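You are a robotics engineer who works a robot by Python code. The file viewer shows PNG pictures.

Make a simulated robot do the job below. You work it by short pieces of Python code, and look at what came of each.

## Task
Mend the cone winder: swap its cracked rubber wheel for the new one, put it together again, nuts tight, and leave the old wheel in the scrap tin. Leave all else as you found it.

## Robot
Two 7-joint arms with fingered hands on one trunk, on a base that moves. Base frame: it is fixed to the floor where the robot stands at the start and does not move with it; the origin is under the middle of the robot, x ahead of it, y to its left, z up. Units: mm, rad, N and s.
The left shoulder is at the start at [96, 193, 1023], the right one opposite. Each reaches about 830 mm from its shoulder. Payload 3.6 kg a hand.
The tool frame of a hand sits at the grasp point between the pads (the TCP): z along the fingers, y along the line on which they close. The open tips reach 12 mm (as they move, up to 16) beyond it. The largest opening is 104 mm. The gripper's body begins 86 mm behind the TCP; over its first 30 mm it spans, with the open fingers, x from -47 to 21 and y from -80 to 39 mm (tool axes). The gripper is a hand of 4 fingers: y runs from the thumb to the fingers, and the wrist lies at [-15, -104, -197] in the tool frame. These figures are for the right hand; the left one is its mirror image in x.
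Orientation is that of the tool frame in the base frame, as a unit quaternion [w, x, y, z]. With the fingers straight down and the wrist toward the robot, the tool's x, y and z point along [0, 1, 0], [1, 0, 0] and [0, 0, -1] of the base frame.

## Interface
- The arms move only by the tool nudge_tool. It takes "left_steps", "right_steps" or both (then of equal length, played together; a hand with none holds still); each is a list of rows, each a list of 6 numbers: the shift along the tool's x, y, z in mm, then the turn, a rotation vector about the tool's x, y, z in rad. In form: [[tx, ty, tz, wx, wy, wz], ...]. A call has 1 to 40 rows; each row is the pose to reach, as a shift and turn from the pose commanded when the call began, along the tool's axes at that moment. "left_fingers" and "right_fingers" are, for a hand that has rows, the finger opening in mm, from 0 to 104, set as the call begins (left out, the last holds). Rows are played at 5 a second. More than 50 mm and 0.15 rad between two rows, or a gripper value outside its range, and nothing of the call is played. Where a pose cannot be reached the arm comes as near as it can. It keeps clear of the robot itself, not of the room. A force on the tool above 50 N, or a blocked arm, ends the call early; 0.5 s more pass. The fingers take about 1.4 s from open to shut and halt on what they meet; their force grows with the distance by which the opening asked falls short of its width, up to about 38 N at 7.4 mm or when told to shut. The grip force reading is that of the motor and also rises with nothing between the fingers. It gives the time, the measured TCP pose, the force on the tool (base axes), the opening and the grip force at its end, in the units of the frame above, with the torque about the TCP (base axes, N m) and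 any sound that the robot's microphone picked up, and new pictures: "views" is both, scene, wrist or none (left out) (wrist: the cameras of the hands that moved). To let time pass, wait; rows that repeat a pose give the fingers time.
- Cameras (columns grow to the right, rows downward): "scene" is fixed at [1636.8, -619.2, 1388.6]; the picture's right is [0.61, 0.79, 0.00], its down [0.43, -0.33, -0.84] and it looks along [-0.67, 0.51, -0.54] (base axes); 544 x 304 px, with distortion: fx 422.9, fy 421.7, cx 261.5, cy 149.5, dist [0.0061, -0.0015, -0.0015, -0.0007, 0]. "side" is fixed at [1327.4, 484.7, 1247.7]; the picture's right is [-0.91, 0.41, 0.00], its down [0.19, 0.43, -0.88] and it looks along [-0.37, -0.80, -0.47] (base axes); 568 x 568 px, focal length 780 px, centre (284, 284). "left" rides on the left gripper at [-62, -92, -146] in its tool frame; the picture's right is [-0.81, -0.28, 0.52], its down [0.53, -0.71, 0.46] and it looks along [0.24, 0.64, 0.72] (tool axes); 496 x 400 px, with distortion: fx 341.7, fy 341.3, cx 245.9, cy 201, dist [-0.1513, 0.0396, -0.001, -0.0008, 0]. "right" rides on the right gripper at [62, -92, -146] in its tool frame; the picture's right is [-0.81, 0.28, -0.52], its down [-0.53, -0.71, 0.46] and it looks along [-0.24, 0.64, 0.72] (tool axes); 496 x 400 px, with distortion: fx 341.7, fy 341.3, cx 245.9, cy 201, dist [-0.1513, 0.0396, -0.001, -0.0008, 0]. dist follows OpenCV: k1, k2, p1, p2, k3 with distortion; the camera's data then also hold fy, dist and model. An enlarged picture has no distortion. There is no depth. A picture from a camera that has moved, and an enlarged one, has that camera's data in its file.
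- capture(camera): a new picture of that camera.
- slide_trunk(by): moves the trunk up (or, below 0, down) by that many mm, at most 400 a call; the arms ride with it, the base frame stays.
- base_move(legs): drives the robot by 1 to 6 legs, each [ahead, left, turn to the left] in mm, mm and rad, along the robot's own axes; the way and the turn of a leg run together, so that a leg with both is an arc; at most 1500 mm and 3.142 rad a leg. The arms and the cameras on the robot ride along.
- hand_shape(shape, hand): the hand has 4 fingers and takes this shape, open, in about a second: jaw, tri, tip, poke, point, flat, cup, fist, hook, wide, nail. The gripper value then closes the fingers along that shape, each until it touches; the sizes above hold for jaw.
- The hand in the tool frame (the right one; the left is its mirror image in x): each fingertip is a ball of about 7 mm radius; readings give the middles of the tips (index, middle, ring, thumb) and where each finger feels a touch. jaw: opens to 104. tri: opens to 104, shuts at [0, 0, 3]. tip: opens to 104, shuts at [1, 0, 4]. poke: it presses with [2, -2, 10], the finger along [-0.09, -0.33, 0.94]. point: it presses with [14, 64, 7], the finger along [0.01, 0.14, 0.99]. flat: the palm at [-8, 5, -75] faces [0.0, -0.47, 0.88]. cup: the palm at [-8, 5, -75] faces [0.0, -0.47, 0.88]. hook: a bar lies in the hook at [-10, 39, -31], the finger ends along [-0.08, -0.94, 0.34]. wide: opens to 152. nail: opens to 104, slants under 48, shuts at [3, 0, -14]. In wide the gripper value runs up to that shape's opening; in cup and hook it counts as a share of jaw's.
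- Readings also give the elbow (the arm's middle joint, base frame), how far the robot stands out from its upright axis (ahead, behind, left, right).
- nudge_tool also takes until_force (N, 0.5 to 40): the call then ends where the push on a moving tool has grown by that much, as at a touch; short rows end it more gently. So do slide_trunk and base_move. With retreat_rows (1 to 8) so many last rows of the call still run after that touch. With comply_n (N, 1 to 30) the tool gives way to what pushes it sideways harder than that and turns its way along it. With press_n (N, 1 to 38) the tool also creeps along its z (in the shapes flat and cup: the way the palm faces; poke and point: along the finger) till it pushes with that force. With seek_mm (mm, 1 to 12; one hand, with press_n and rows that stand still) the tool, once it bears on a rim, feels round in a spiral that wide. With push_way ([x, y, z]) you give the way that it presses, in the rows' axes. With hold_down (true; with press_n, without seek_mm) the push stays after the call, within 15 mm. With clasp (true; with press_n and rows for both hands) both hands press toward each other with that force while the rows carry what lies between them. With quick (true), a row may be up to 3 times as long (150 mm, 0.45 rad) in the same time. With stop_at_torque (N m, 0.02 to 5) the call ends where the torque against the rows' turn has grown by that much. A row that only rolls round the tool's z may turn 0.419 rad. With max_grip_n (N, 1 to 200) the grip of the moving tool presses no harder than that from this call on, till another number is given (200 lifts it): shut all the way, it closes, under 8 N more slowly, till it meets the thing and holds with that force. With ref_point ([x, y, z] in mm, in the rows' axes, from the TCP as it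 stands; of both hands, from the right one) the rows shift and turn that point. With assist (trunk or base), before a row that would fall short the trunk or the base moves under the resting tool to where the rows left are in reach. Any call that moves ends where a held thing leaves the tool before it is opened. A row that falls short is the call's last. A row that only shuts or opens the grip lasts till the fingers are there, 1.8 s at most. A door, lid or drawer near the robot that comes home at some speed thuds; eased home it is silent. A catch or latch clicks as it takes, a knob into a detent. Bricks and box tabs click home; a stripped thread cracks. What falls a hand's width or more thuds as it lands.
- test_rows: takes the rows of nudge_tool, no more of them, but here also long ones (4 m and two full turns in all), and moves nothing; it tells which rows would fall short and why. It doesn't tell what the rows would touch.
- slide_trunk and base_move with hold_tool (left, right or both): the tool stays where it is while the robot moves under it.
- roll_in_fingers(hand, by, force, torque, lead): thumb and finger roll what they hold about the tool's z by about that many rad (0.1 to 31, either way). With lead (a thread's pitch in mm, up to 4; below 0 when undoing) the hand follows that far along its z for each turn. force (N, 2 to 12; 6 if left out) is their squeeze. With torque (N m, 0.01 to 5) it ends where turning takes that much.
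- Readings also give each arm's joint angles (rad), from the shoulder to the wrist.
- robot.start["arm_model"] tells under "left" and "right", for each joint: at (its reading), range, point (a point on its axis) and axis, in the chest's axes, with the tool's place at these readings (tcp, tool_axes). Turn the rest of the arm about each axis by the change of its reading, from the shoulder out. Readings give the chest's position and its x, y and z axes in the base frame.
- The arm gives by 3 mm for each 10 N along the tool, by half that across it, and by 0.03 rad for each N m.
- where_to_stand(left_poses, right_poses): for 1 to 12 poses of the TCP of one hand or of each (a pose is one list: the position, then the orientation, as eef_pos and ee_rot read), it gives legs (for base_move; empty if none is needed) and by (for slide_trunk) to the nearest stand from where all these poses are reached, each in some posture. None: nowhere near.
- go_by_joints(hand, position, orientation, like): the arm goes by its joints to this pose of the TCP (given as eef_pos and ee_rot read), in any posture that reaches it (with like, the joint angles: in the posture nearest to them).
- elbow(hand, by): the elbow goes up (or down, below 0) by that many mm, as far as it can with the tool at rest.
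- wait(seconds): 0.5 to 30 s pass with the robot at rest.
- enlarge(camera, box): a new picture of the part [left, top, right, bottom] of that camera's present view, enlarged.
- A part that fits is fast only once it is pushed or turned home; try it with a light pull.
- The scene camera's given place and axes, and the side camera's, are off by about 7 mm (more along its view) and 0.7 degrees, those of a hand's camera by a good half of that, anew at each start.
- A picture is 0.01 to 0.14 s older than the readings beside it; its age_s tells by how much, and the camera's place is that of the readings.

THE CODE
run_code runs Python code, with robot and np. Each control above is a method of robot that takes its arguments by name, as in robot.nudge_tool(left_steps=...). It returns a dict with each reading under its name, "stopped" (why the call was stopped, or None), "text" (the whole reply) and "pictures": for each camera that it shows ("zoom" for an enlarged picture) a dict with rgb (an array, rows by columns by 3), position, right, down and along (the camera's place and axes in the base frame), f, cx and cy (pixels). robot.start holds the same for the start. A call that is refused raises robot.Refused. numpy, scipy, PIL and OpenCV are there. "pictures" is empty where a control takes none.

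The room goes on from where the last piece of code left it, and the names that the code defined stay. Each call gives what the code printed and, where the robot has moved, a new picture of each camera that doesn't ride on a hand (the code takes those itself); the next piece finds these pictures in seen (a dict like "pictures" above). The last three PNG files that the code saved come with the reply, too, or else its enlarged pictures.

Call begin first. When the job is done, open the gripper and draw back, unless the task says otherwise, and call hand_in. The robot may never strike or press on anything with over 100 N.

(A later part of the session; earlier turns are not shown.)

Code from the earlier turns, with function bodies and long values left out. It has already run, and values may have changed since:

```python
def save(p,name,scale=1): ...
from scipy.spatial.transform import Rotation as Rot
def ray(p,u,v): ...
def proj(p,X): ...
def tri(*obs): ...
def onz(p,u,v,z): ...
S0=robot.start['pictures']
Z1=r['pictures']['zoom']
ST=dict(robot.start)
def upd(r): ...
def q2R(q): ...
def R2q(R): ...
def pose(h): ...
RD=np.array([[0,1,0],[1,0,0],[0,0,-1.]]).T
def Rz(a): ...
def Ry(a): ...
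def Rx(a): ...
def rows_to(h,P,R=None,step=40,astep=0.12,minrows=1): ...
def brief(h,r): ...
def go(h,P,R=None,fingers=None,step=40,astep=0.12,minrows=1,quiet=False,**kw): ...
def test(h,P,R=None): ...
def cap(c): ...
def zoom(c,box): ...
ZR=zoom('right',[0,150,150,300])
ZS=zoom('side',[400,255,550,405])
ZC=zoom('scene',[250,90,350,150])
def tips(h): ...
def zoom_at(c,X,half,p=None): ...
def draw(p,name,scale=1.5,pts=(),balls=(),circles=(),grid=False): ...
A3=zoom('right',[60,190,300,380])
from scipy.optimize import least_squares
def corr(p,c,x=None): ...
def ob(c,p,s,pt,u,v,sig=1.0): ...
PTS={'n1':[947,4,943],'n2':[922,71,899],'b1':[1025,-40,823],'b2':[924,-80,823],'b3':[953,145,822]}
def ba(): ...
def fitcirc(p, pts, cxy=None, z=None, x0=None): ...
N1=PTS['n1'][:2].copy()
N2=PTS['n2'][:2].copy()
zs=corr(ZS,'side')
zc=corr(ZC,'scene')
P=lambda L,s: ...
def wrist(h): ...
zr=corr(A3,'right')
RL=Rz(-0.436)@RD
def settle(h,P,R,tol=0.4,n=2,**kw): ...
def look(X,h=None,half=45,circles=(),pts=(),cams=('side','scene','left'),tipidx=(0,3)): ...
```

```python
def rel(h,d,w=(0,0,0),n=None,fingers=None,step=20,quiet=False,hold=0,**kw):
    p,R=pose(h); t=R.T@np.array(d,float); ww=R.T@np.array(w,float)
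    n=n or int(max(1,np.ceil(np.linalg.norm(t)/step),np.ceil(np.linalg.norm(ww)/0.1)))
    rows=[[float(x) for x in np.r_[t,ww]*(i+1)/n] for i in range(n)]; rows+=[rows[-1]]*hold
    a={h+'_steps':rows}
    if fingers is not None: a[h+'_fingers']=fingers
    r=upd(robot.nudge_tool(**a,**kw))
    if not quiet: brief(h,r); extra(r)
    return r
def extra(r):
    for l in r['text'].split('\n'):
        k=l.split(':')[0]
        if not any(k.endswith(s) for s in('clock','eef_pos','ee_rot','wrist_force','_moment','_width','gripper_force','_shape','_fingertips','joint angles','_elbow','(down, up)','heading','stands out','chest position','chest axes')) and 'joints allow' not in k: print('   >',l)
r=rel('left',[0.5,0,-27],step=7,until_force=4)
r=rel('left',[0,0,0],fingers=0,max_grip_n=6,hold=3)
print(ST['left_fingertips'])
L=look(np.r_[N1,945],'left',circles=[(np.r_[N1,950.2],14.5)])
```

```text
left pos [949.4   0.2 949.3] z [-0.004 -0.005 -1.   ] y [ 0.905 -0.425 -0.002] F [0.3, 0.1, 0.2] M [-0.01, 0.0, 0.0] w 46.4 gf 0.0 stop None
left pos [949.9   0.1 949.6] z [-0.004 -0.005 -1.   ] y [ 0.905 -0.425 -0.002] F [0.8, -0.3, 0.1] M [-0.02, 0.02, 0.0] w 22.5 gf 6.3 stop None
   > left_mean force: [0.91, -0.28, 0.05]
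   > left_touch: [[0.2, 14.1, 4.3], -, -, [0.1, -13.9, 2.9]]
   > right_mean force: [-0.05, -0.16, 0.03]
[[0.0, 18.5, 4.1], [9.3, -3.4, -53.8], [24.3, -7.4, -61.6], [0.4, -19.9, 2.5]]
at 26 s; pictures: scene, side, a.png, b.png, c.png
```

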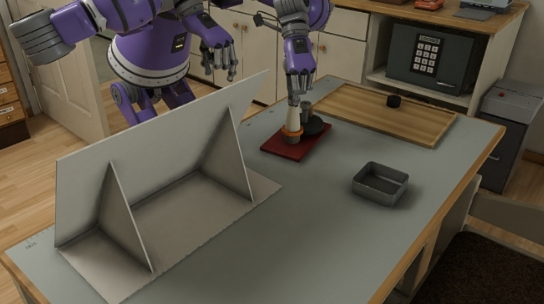

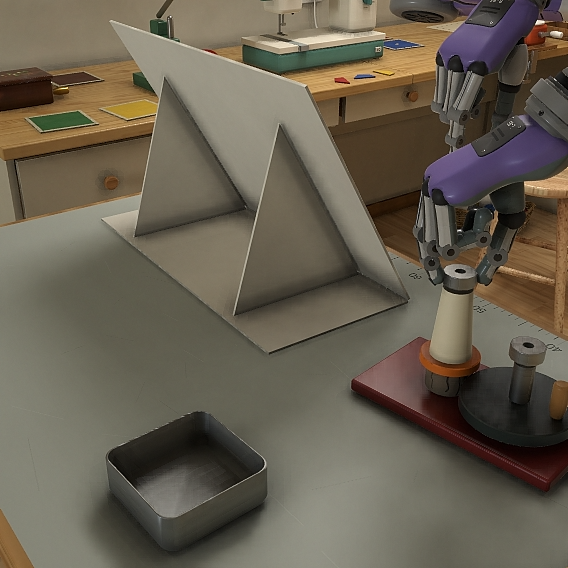

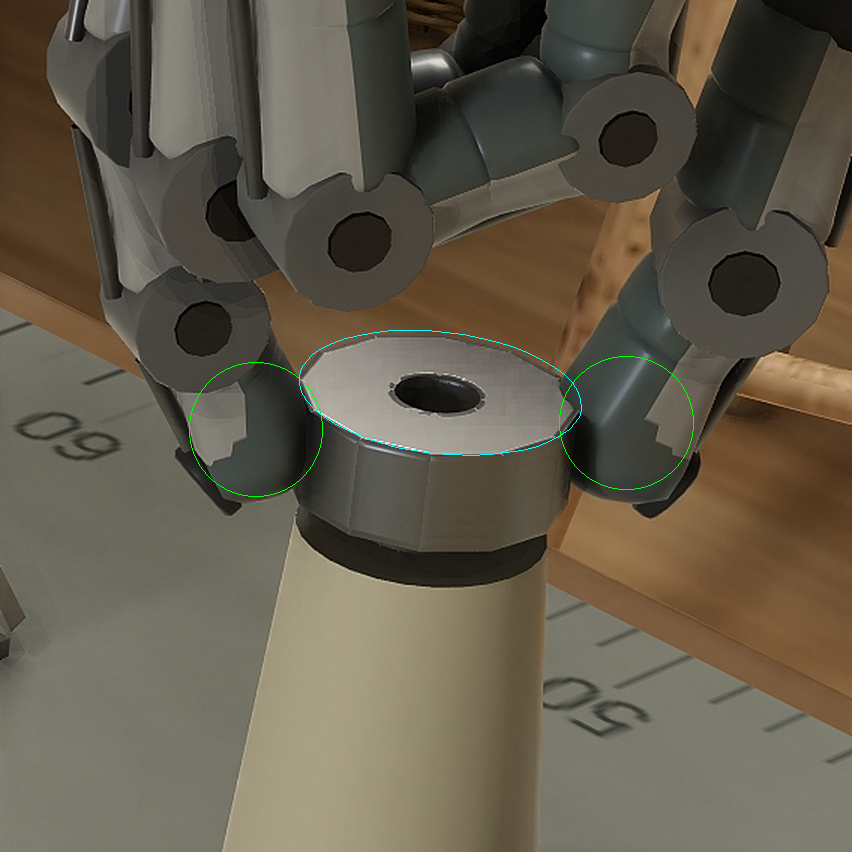

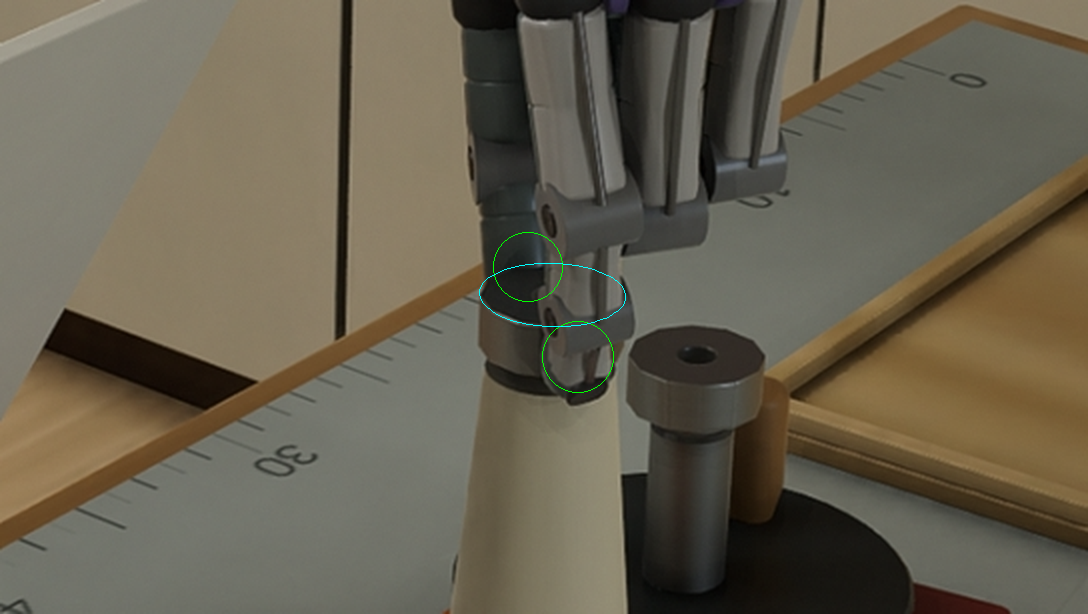

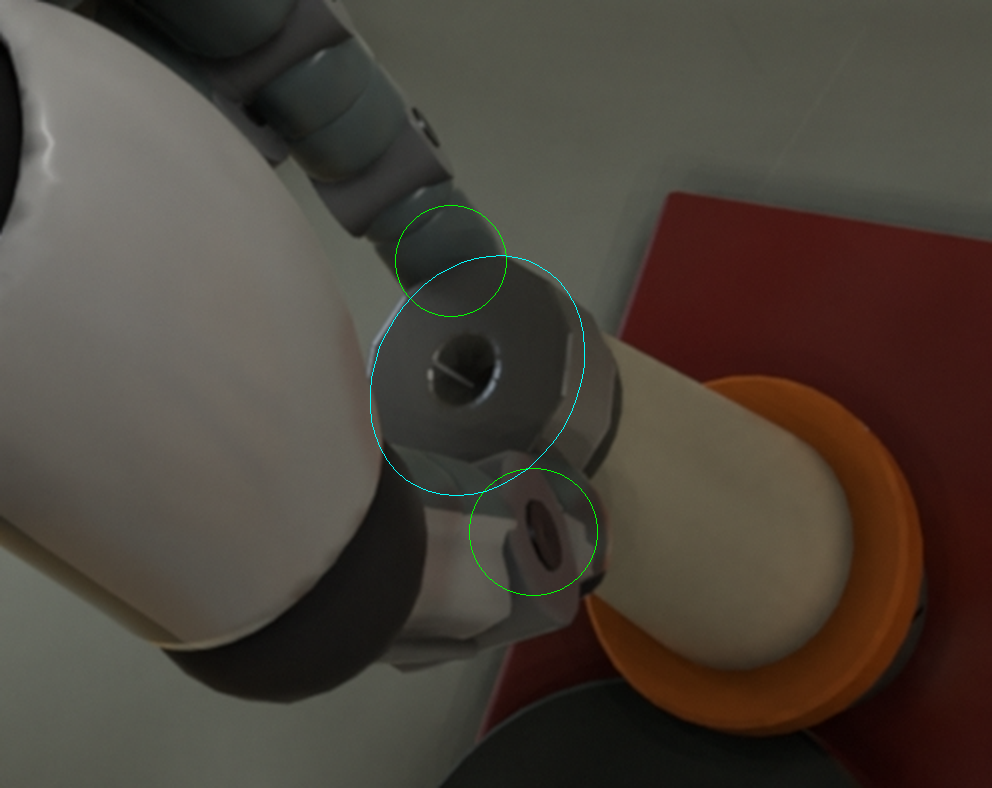

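```python
r=upd(robot.roll_in_fingers(hand='left',by=-0.8,force=8,lead=-1.25)); brief('left',r); extra(r)
L=look(np.r_[N1,945],'left',circles=[(np.r_[N1,950.2],14.5)],pts=[PTS['b1'],PTS['b2']])
```

```text
left pos [950.5  -2.1 950.5] z [ 0.001 -0.008 -1.   ] y [ 0.94   0.341 -0.001] F [-0.4, -0.5, -0.1] M [-0.01, -0.01, 0.03] w 36.8 gf 0.2 stop None
   > left_mean force: [-0.22, 0.68, 0.02]
   > right_mean force: [0.13, 0.04, -0.02]
   > fingers rolled: -0.803
   > strokes: 2
at 39 s; pictures: scene, side, a.png, b.png, c.png
```

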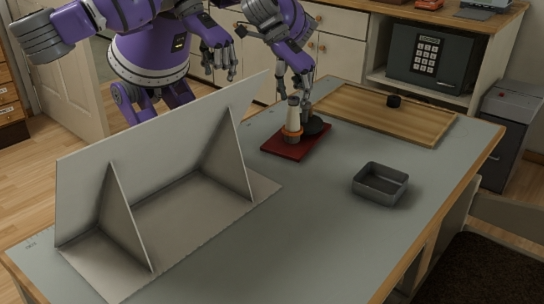

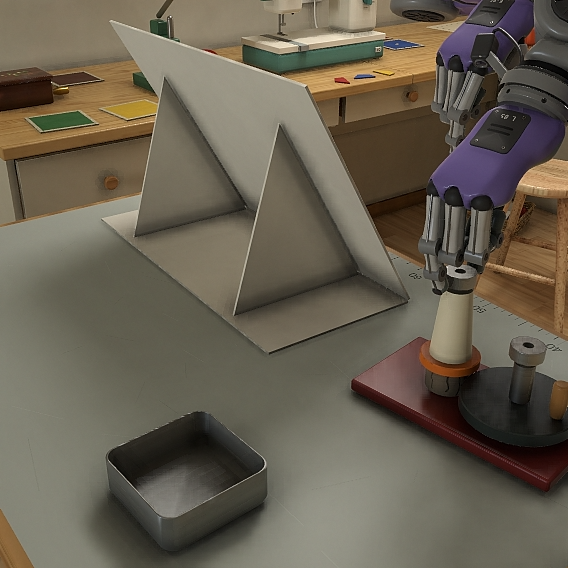

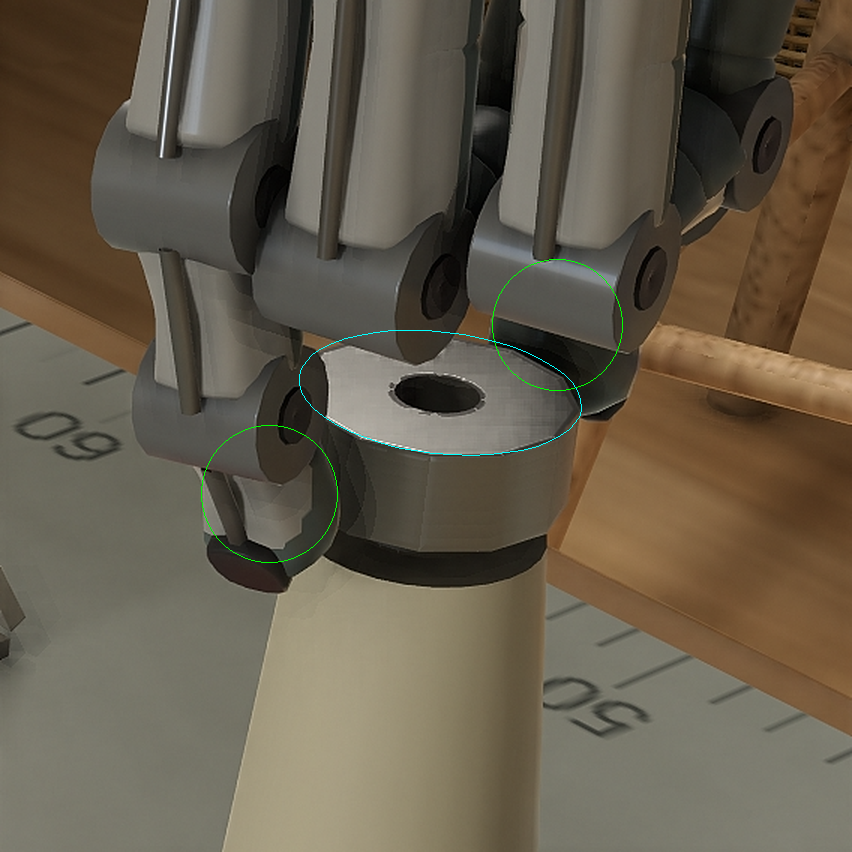

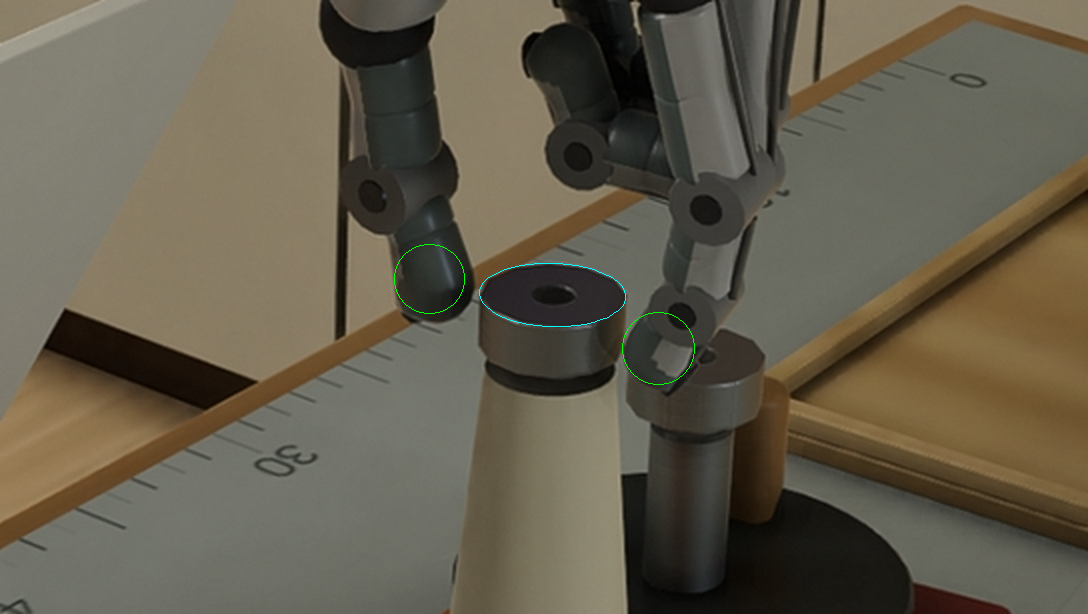

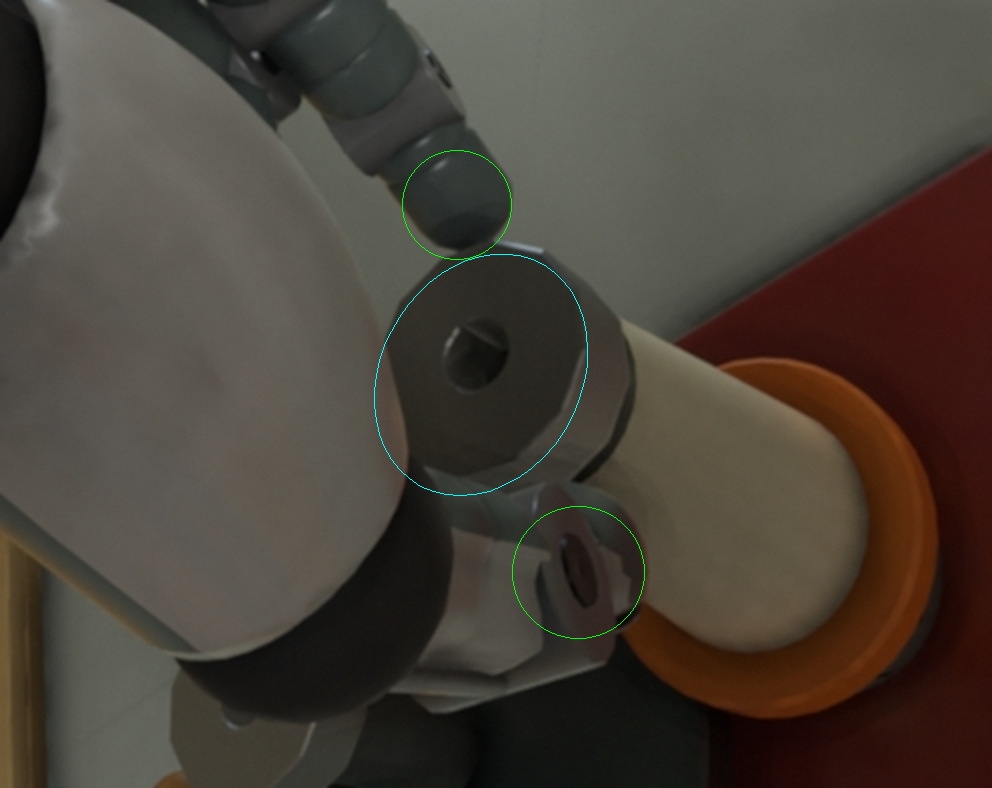

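```python
r=go('right',[800,-220,1020],Rz(0.3)@RD)
r=go('left',[949.7,0.2,949],RL,fingers=42)
settle('left',np.array([949.7,0.2,948.8]),RL)
r=rel('left',[0,0,0],fingers=0,max_grip_n=25,hold=3)
for i in range(3):
    r=rel('left',[0,0,0],w=[0,0,0.07],n=2,hold=2,stop_at_torque=0.8)
L=look(np.r_[N1,945],'left',circles=[(np.r_[N1,950.2],14.5)],pts=[PTS['b1'],PTS['b2']])
```

```text
right pos [ 832.6 -155.7 1013.7] z [ 0.004  0.002 -1.   ] y [0.953 0.302 0.004] F [-0.8, -0.2, -0.1] M [0.01, -0.02, 0.0] w 49.6 gf 0.1 stop None
left pos [951.2  -0.1 947.9] z [ 0.006  0.006 -1.   ] y [ 0.906 -0.424  0.003] F [-0.4, 0.3, 0.3] M [0.01, 0.02, 0.01] w 41.1 gf 0.0 stop None
settled err [-0.3  0.1  1. ] [-0.003 -0.007  0.001]
left pos [949.2   0.5 949.6] z [-0.007  0.003 -1.   ] y [ 0.906 -0.424 -0.007] F [-0.4, 0.8, 0.3] M [-0.01, -0.01, 0.0] w 20.0 gf 24.9 stop None
   > left_mean force: [-0.31, 0.56, 0.12]
   > left_touch: [[0.3, 15.4, 4.0], -, -, [0.3, -13.3, 3.1]]
   > right_mean force: [-0.06, -0.19, -0.04]
left pos [949.6  -1.1 950.7] z [-0.007  0.003 -1.   ] y [ 0.933 -0.359 -0.007] F [1.9, -1.6, -1.3] M [0.0, -0.05, -0.05] w 19.6 gf 24.8 stop None
   > left_mean force: [-0.19, -0.51, -0.43]
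   > left_touch: [[0.0, 15.3, 3.6], -, -, [1.3, -12.9, 3.3]]
   > right_mean force: [0.28, -0.02, -0.1]
left pos [949.6  -1.2 950.7] z [-0.004 -0.001 -1.   ] y [ 0.956 -0.294 -0.004] F [1.2, -3.0, -1.1] M [-0.02, -0.01, -0.14] w 19.6 gf 25.0 stop None
   > left_mean force: [0.05, -3.08, -2.21]
   > left_touch: [[-0.3, 14.9, 4.1], -, -, [2.7, -13.6, 3.2]]
   > right_mean force: [0.09, 0.72, -0.11]
left pos [949.5  -1.4 950.9] z [-0.007 -0.008 -1.   ] y [ 0.974 -0.226 -0.005] F [0.6, -3.7, -3.2] M [-0.05, 0.01, -0.21] w 19.6 gf 25.4 stop None
   > left_mean force: [0.67, -3.81, -2.98]
   > left_touch: [[0.6, 14.6, 3.3], -, -, [1.8, -12.5, 2.7]]
   > right_mean force: [0.34, -0.41, -0.16]
at 48 s; pictures: scene, side, a.png, b.png, c.png
```

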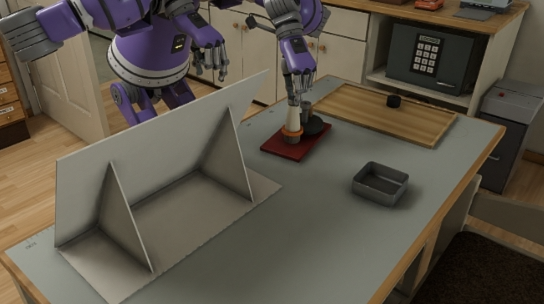

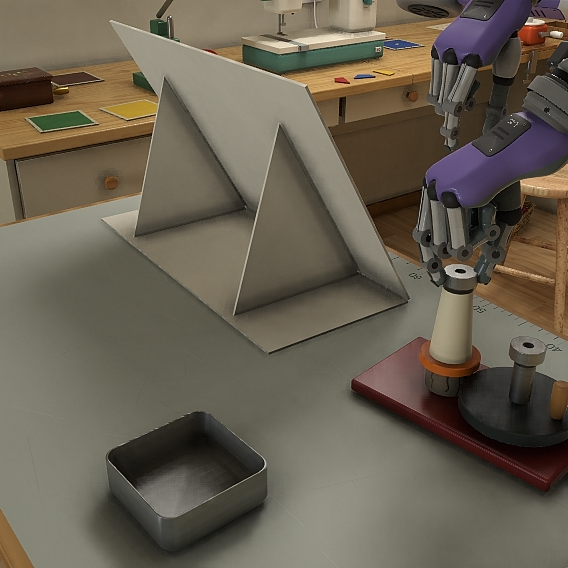

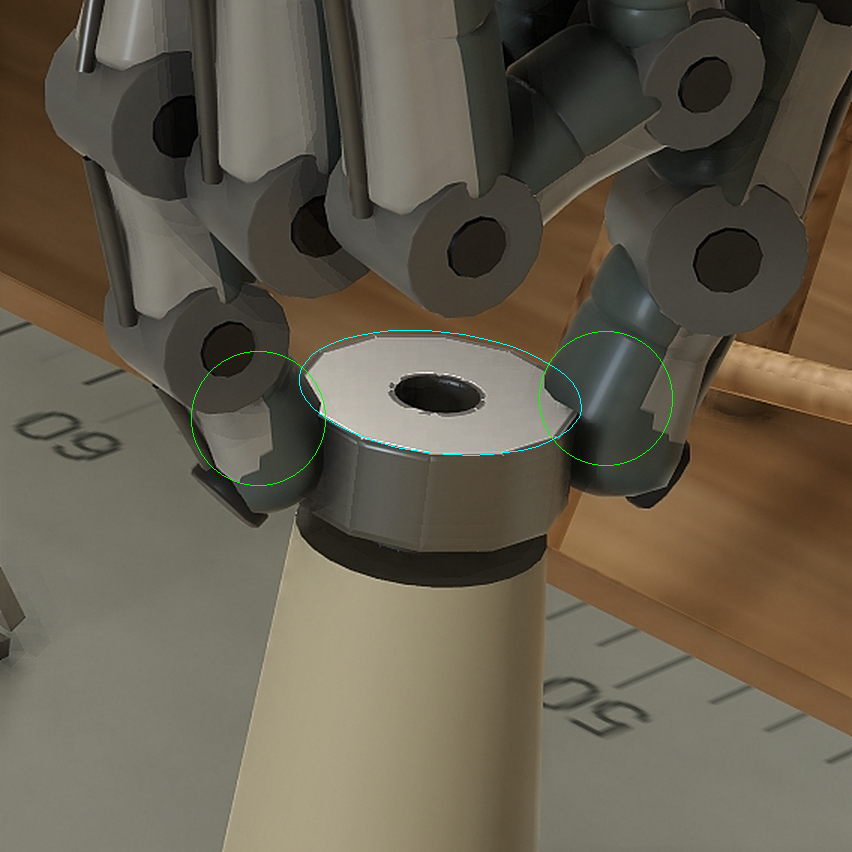

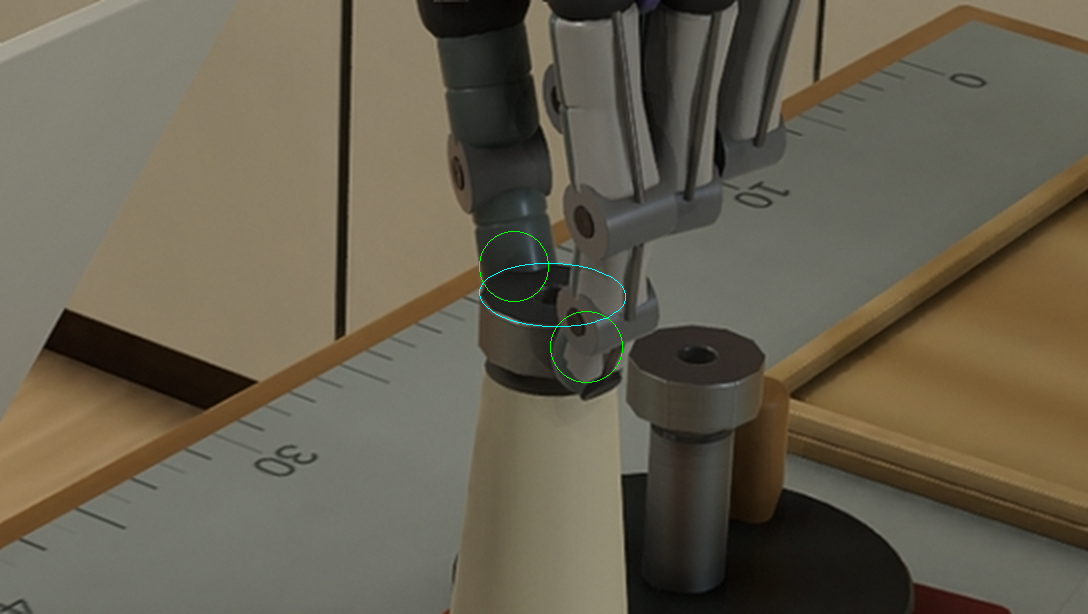

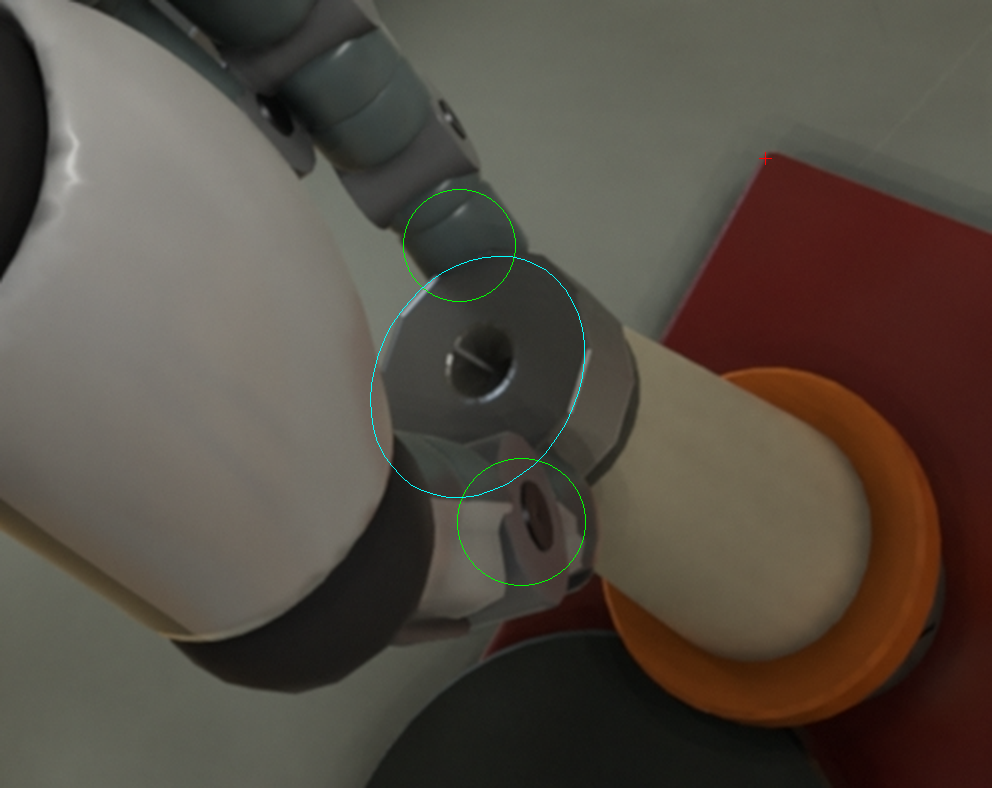

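```python
def base_shift():
    z=zoom('side',[340,330,460,450]); g=np.asarray(z['rgb']).astype(np.float32)
    m=((g[...,0]>1.6*g[...,1])&(g[...,0]>1.4*g[...,2]))
    ys,xs=np.nonzero(m); i=np.argsort(xs)[:60]
    return round(xs[i].mean(),1),round(ys[i].mean(),1)
B0=base_shift(); print(B0)
for i in range(4):
    r=rel('left',[0,0,0],w=[0,0,0.07],n=2,hold=2,stop_at_torque=0.8)
    b=base_shift(); print('base',b)
    if np.hypot(b[0]-B0[0],b[1]-B0[1])>8: break
L=look(np.r_[N1,945],'left',circles=[(np.r_[N1,950.2],14.5)],pts=[PTS['b1'],PTS['b2']])
```

```text
(np.float64(54.7), np.float64(258.9))
left pos [949.7  -1.3 951. ] z [ 0.001 -0.002 -1.   ] y [ 0.986 -0.165  0.002] F [1.5, -3.8, -2.7] M [-0.02, -0.07, -0.29] w 19.5 gf 25.2 stop None
   > left_mean force: [1.44, -2.71, -1.8]
   > left_touch: [[-0.1, 14.5, 4.2], -, -, [1.9, -12.7, 3.2]]
   > right_mean force: [0.19, -0.01, -0.1]
base (np.float64(54.7), np.float64(259.3))
left pos [949.5   0.3 949.1] z [-0.006  0.    -1.   ] y [ 0.995 -0.095 -0.006] F [1.5, -1.7, -2.5] M [-0.02, -0.08, -0.31] w 19.6 gf 25.5 stop None
   > left_mean force: [1.48, -1.65, -2.23]
   > left_touch: [[-1.6, 15.6, 3.7], -, -, [-0.7, -12.4, 3.2]]
   > right_mean force: [0.08, 0.05, 0.32]
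base (np.float64(54.8), np.float64(258.6))
left pos [949.8   4.3 949.7] z [-0.004  0.004 -1.   ] y [ 1.    -0.008 -0.004] F [-0.7, 5.3, -0.6] M [0.06, -0.05, 0.01] w 19.7 gf 25.1 stop None
   > left_mean force: [-0.81, 5.87, -0.15]
   > left_touch: [[-1.0, 14.8, 4.2], -, -, [-6.7, -13.3, 3.2]]
   > right_mean force: [-0.14, 0.21, 0.1]
base (np.float64(54.7), np.float64(259.5))
left pos [947.9   1.3 950.4] z [-0.006 -0.    -1.   ] y [ 0.998  0.062 -0.006] F [0.0, 1.5, -1.8] M [0.03, -0.02, 0.02] w 19.2 gf 25.0 stop None
   > left_mean force: [0.12, 2.52, -1.3]
   > left_touch: [[-0.3, 14.7, 3.7], -, -, [-3.1, -12.8, 3.3]]
   > right_mean force: [0.0, -0.14, 0.16]
base (np.float64(54.7), np.float64(258.7))
at 53 s; pictures: scene, side, a.png, b.png, c.png
```

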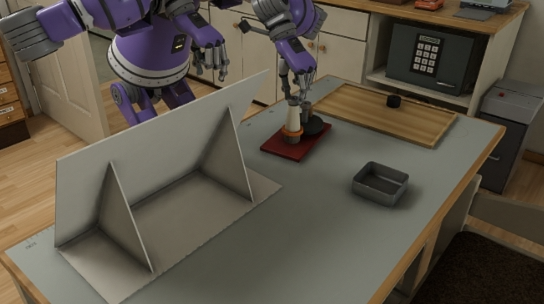

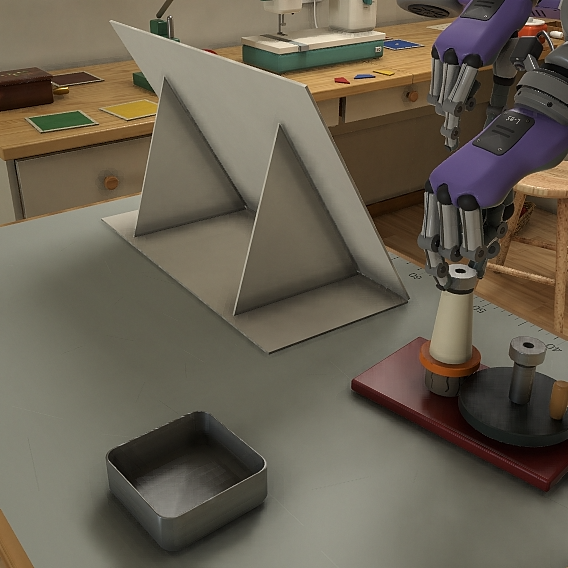

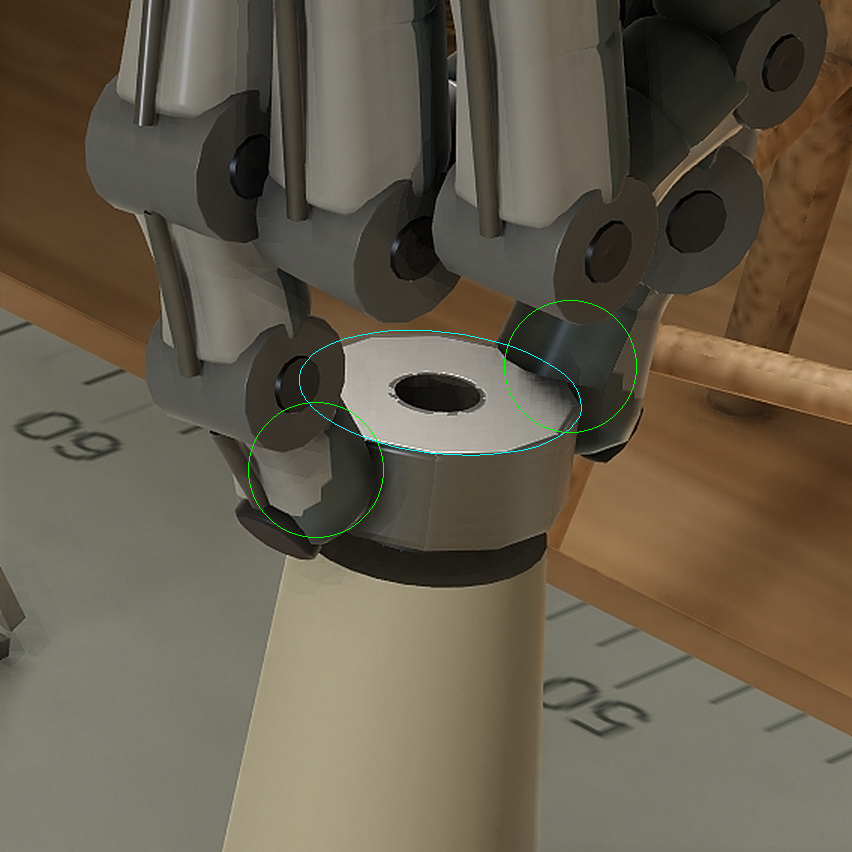

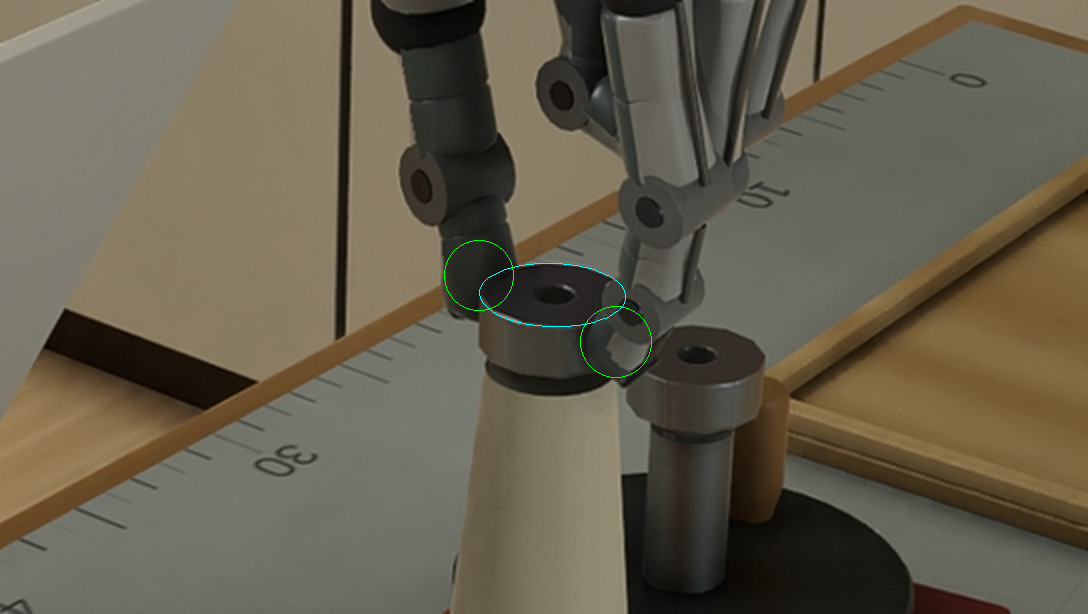

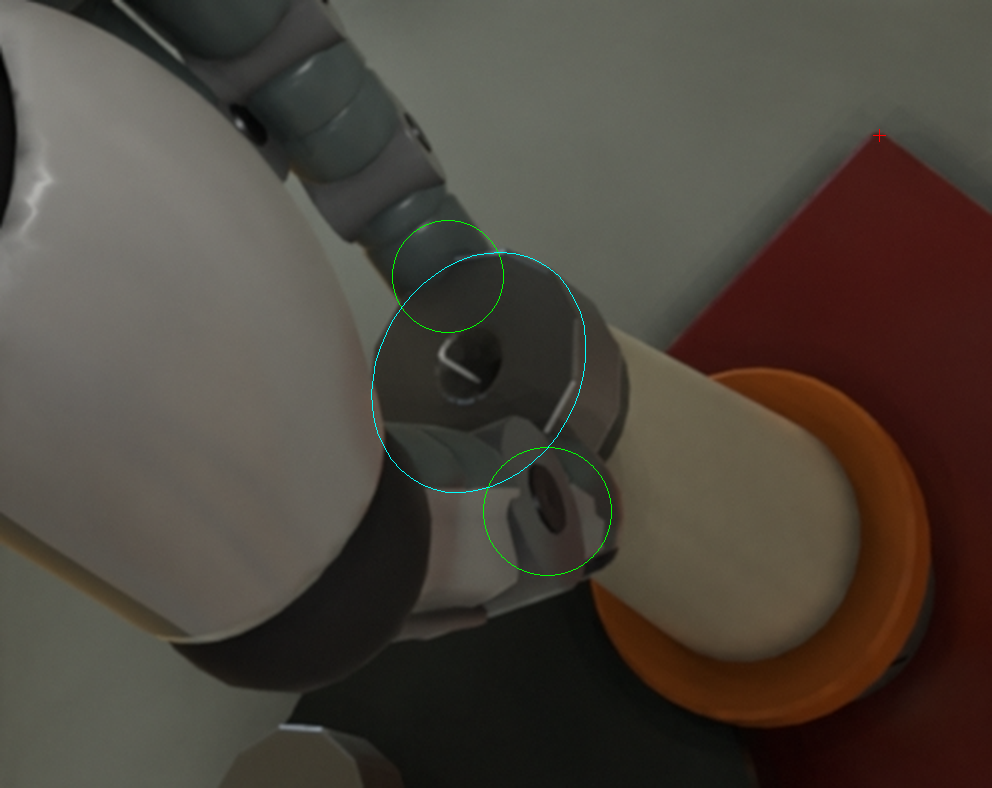

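```python
r=rel('left',[0,0,0],fingers=40,hold=2)
r=go('left',[949.7,0.2,948.8],RL)
print(ST['right_joint angles'],ST['right_elbow'],ST['left_joint angles'],ST['left_elbow'])
test('right',[830,-260,1020],Rz(0.3)@RD)
test('right',[830,-260,1040],Rz(0.3)@Ry(-0.3)@RD)
```

```text
left pos [949.4   0.9 950.9] z [-0.006 -0.    -1.   ] y [ 0.998  0.059 -0.006] F [-0.5, -0.7, 0.5] M [-0.03, 0.01, 0.0] w 42.8 gf 0.2 stop None
   > left_mean force: [0.09, 0.4, -0.84]
   > right_mean force: [0.1, -0.06, 0.04]
left pos [949.6  -1.2 949.1] z [ 0.003 -0.008 -1.   ] y [ 0.904 -0.428  0.006] F [0.0, 0.4, -0.1] M [0.0, 0.02, -0.01] w 42.8 gf 0.0 stop None
[1.915, 1.279, -1.002, 2.512, -1.873, 1.55, -2.063] [677.5, -473.2, 1127.2] [1.749, 0.25, -1.072, 1.676, 0.878, -1.442, 0.569] [707.4, 280.1, 1035.1]
every row is in reach
right fingertips at the last pose, as now bent (base frame): [[860.0, -248.0, 1015.0], [829.0, -267.0, 1066.0], [830.0, -284.0, 1074.0], [798.0, -267.0, 1016.0]]
right hand would fall short: row 1, 2, 3 (row 1: joint 4 at its end (1 is at the shoulder); short by 32.0 mm and 0.087 rad; the last pose is in reach with the trunk moved by -100.0 mm; with assist the robot looks for a place from which the rows are in reach)
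right fingertips at the last pose, as now bent (base frame): [[860.0, -249.0, 1044.0], [816.0, -271.0, 1083.0], [815.0, -288.0, 1089.0], [800.0, -267.0, 1026.0]]
at 57 s; pictures: scene, side
```

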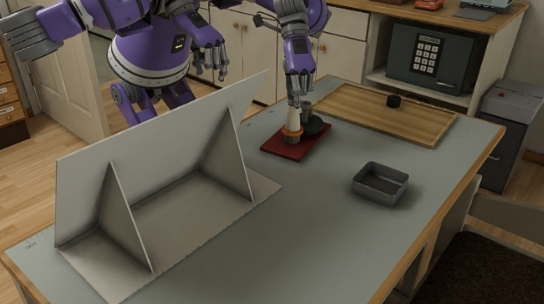

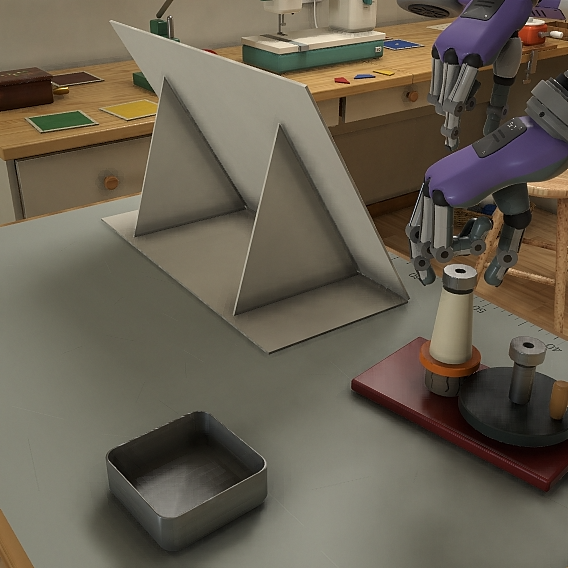

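```python
r=go('right',[850,-260,1020],Rz(0.3)@RD)
r=rel('left',[0,0.5,0],fingers=0,max_grip_n=8,hold=3)
r=upd(robot.roll_in_fingers(hand='left',by=-6.28,force=8,lead=-1.25)); brief('left',r); extra(r); print(r['clock'])
L=look(np.r_[N1,945],'left',circles=[(np.r_[N1,950.2],14.5)],pts=[PTS['b1'],PTS['b2']])
print(base_shift())
```

```text
right pos [ 848.1 -257.8 1019.4] z [-0.002  0.004 -1.   ] y [ 0.956  0.292 -0.001] F [-0.1, 0.5, -0.5] M [0.02, 0.01, 0.02] w 49.6 gf 0.1 stop None
left pos [949.6  -1.5 949.3] z [ 0.002 -0.006 -1.   ] y [ 0.904 -0.428  0.004] F [0.6, 0.1, 0.6] M [0.01, 0.03, 0.0] w 23.2 gf 8.5 stop None
   > left_mean force: [0.34, -0.24, 0.24]
   > left_touch: [[-0.8, 14.6, 3.9], -, -, [-0.2, -14.1, 2.9]]
   > right_mean force: [0.01, 0.12, -0.06]
left pos [950.4   0.3 951.2] z [ 0.001 -0.002 -1.   ] y [ 0.9   -0.436  0.002] F [-0.3, 0.5, 0.2] M [0.02, 0.02, -0.03] w 32.8 gf 0.0 stop None
   > left_mean force: [-0.04, -0.17, -0.18]
   > right_mean force: [-0.21, -0.06, 0.12]
   > fingers rolled: -6.283
   > strokes: 4
93.6
(np.float64(54.8), np.float64(259.8))
at 94 s; pictures: scene, side, a.png, b.png, c.png
```

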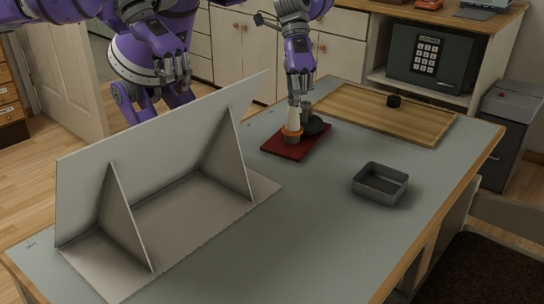

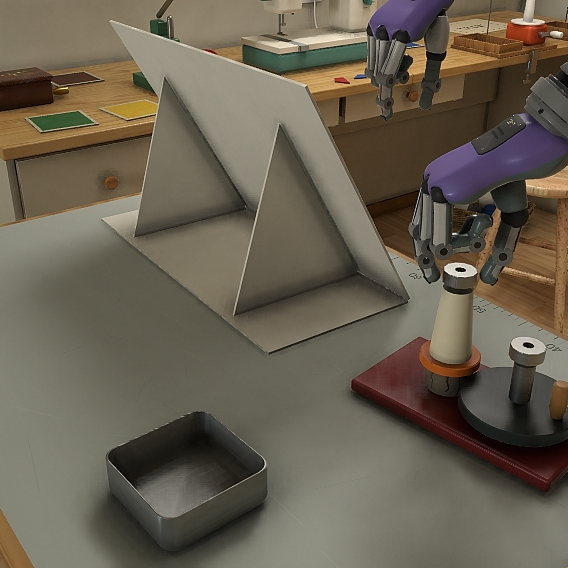

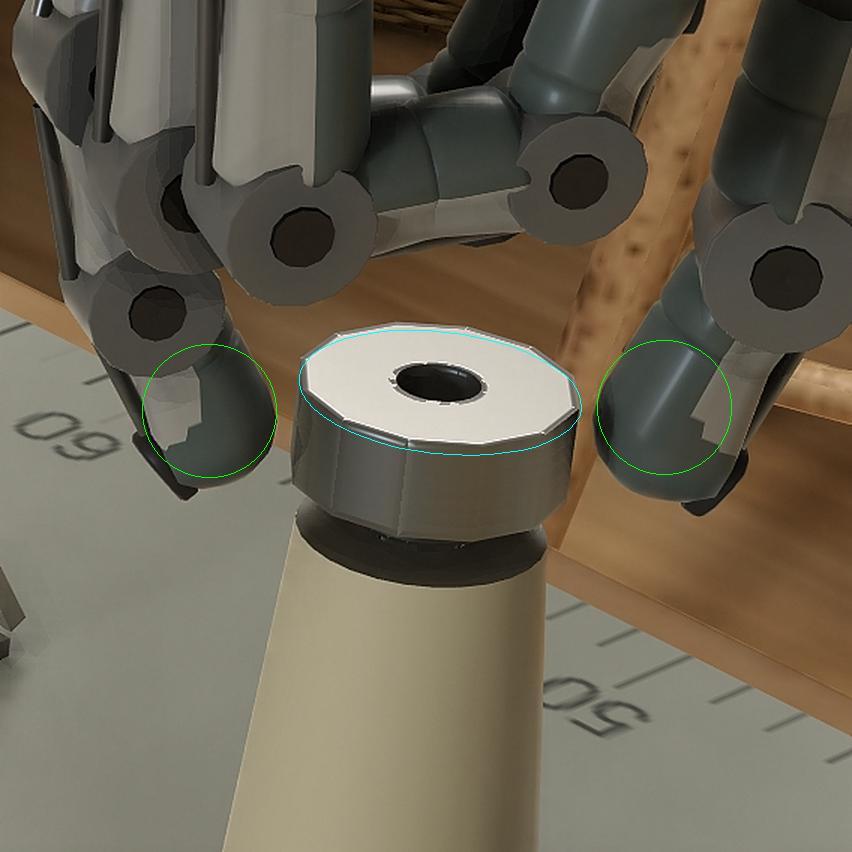

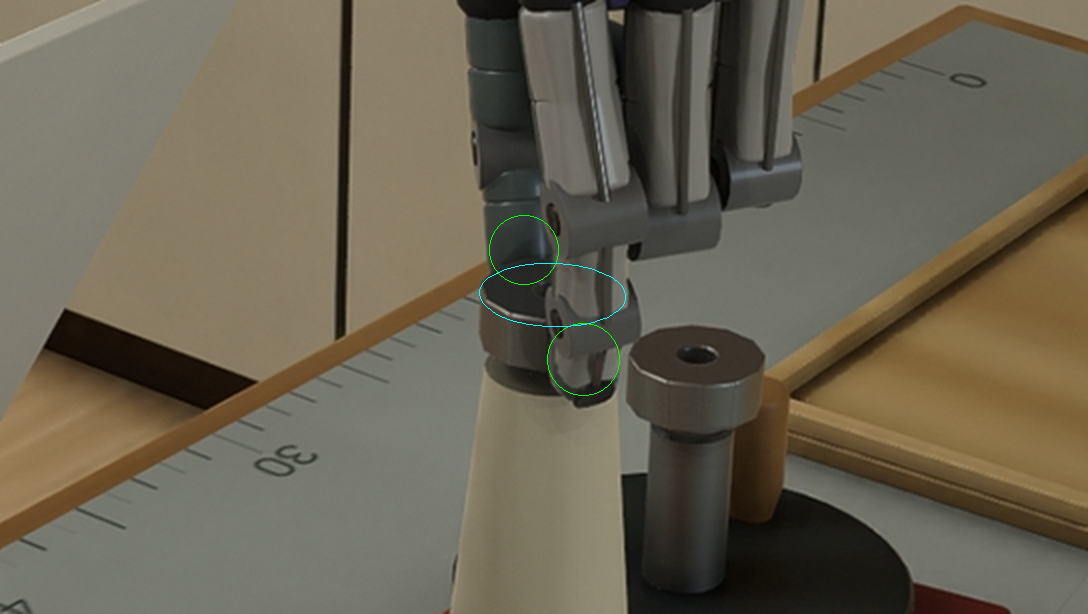

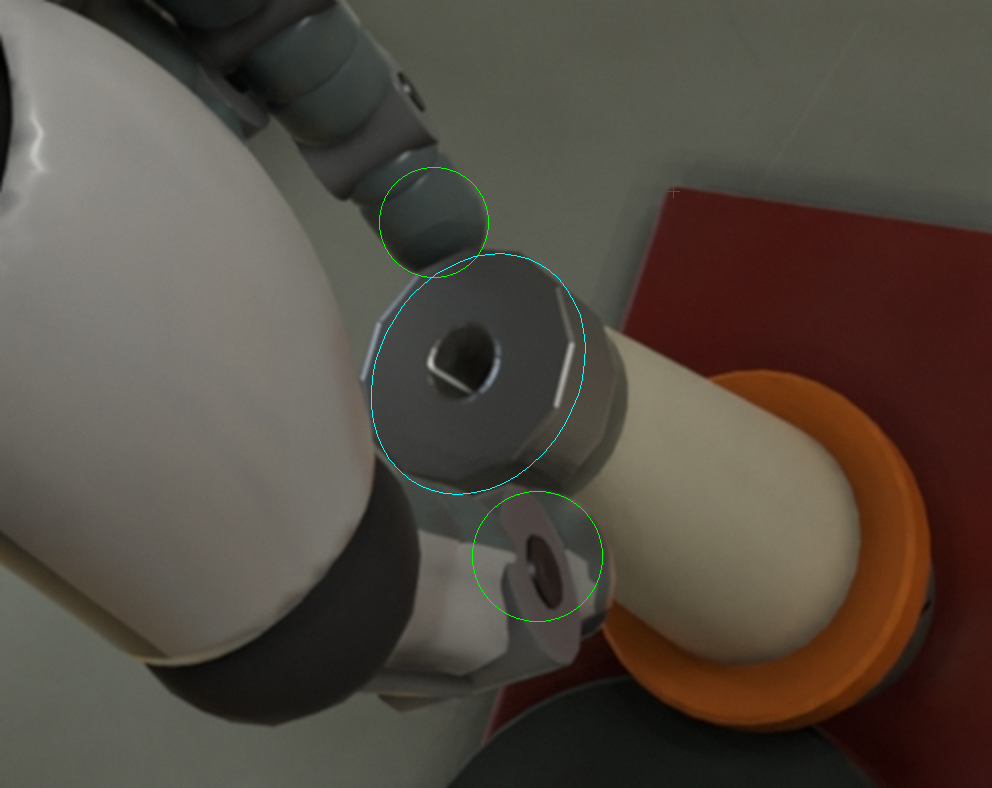

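```python
r=rel('left',[0,0,1],fingers=0,max_grip_n=8,hold=3)
r=upd(robot.roll_in_fingers(hand='left',by=-12.56,force=8,lead=-1.25)); brief('left',r); extra(r); print(r['clock'])
L=look(np.r_[N1,945],'left',circles=[(np.r_[N1,950.2],14.5)],pts=[PTS['b1'],PTS['b2']])
print(base_shift())
```

```text
left pos [950.5   0.1 951. ] z [ 0.001 -0.002 -1.   ] y [ 0.899 -0.438  0.002] F [0.4, -0.4, -0.7] M [-0.06, -0.03, -0.04] w 23.2 gf 7.7 stop None
   > left_mean force: [0.54, 0.01, 0.13]
   > left_touch: [[1.2, 14.6, 3.7], -, -, [-0.4, -14.7, 3.1]]
   > right_mean force: [0.08, 0.12, 0.1]
left pos [950.8   2.  959.4] z [ 0.003 -0.017 -1.   ] y [ 0.9   -0.436  0.01 ] F [0.1, -0.5, -0.6] M [0.0, -0.01, 0.03] w 22.8 gf 8.4 stop it has come off its thread and is still held
   > left_touch: [[-0.9, 15.0, 3.6], -, -, [-0.5, -13.7, 2.6]]
   > fingers rolled: -12.566
   > strokes: 6
   > stopped: it has come off its thread and is still held
154.4
(np.float64(54.7), np.float64(259.5))
at 154 s; pictures: scene, side, a.png, b.png, c.png
```

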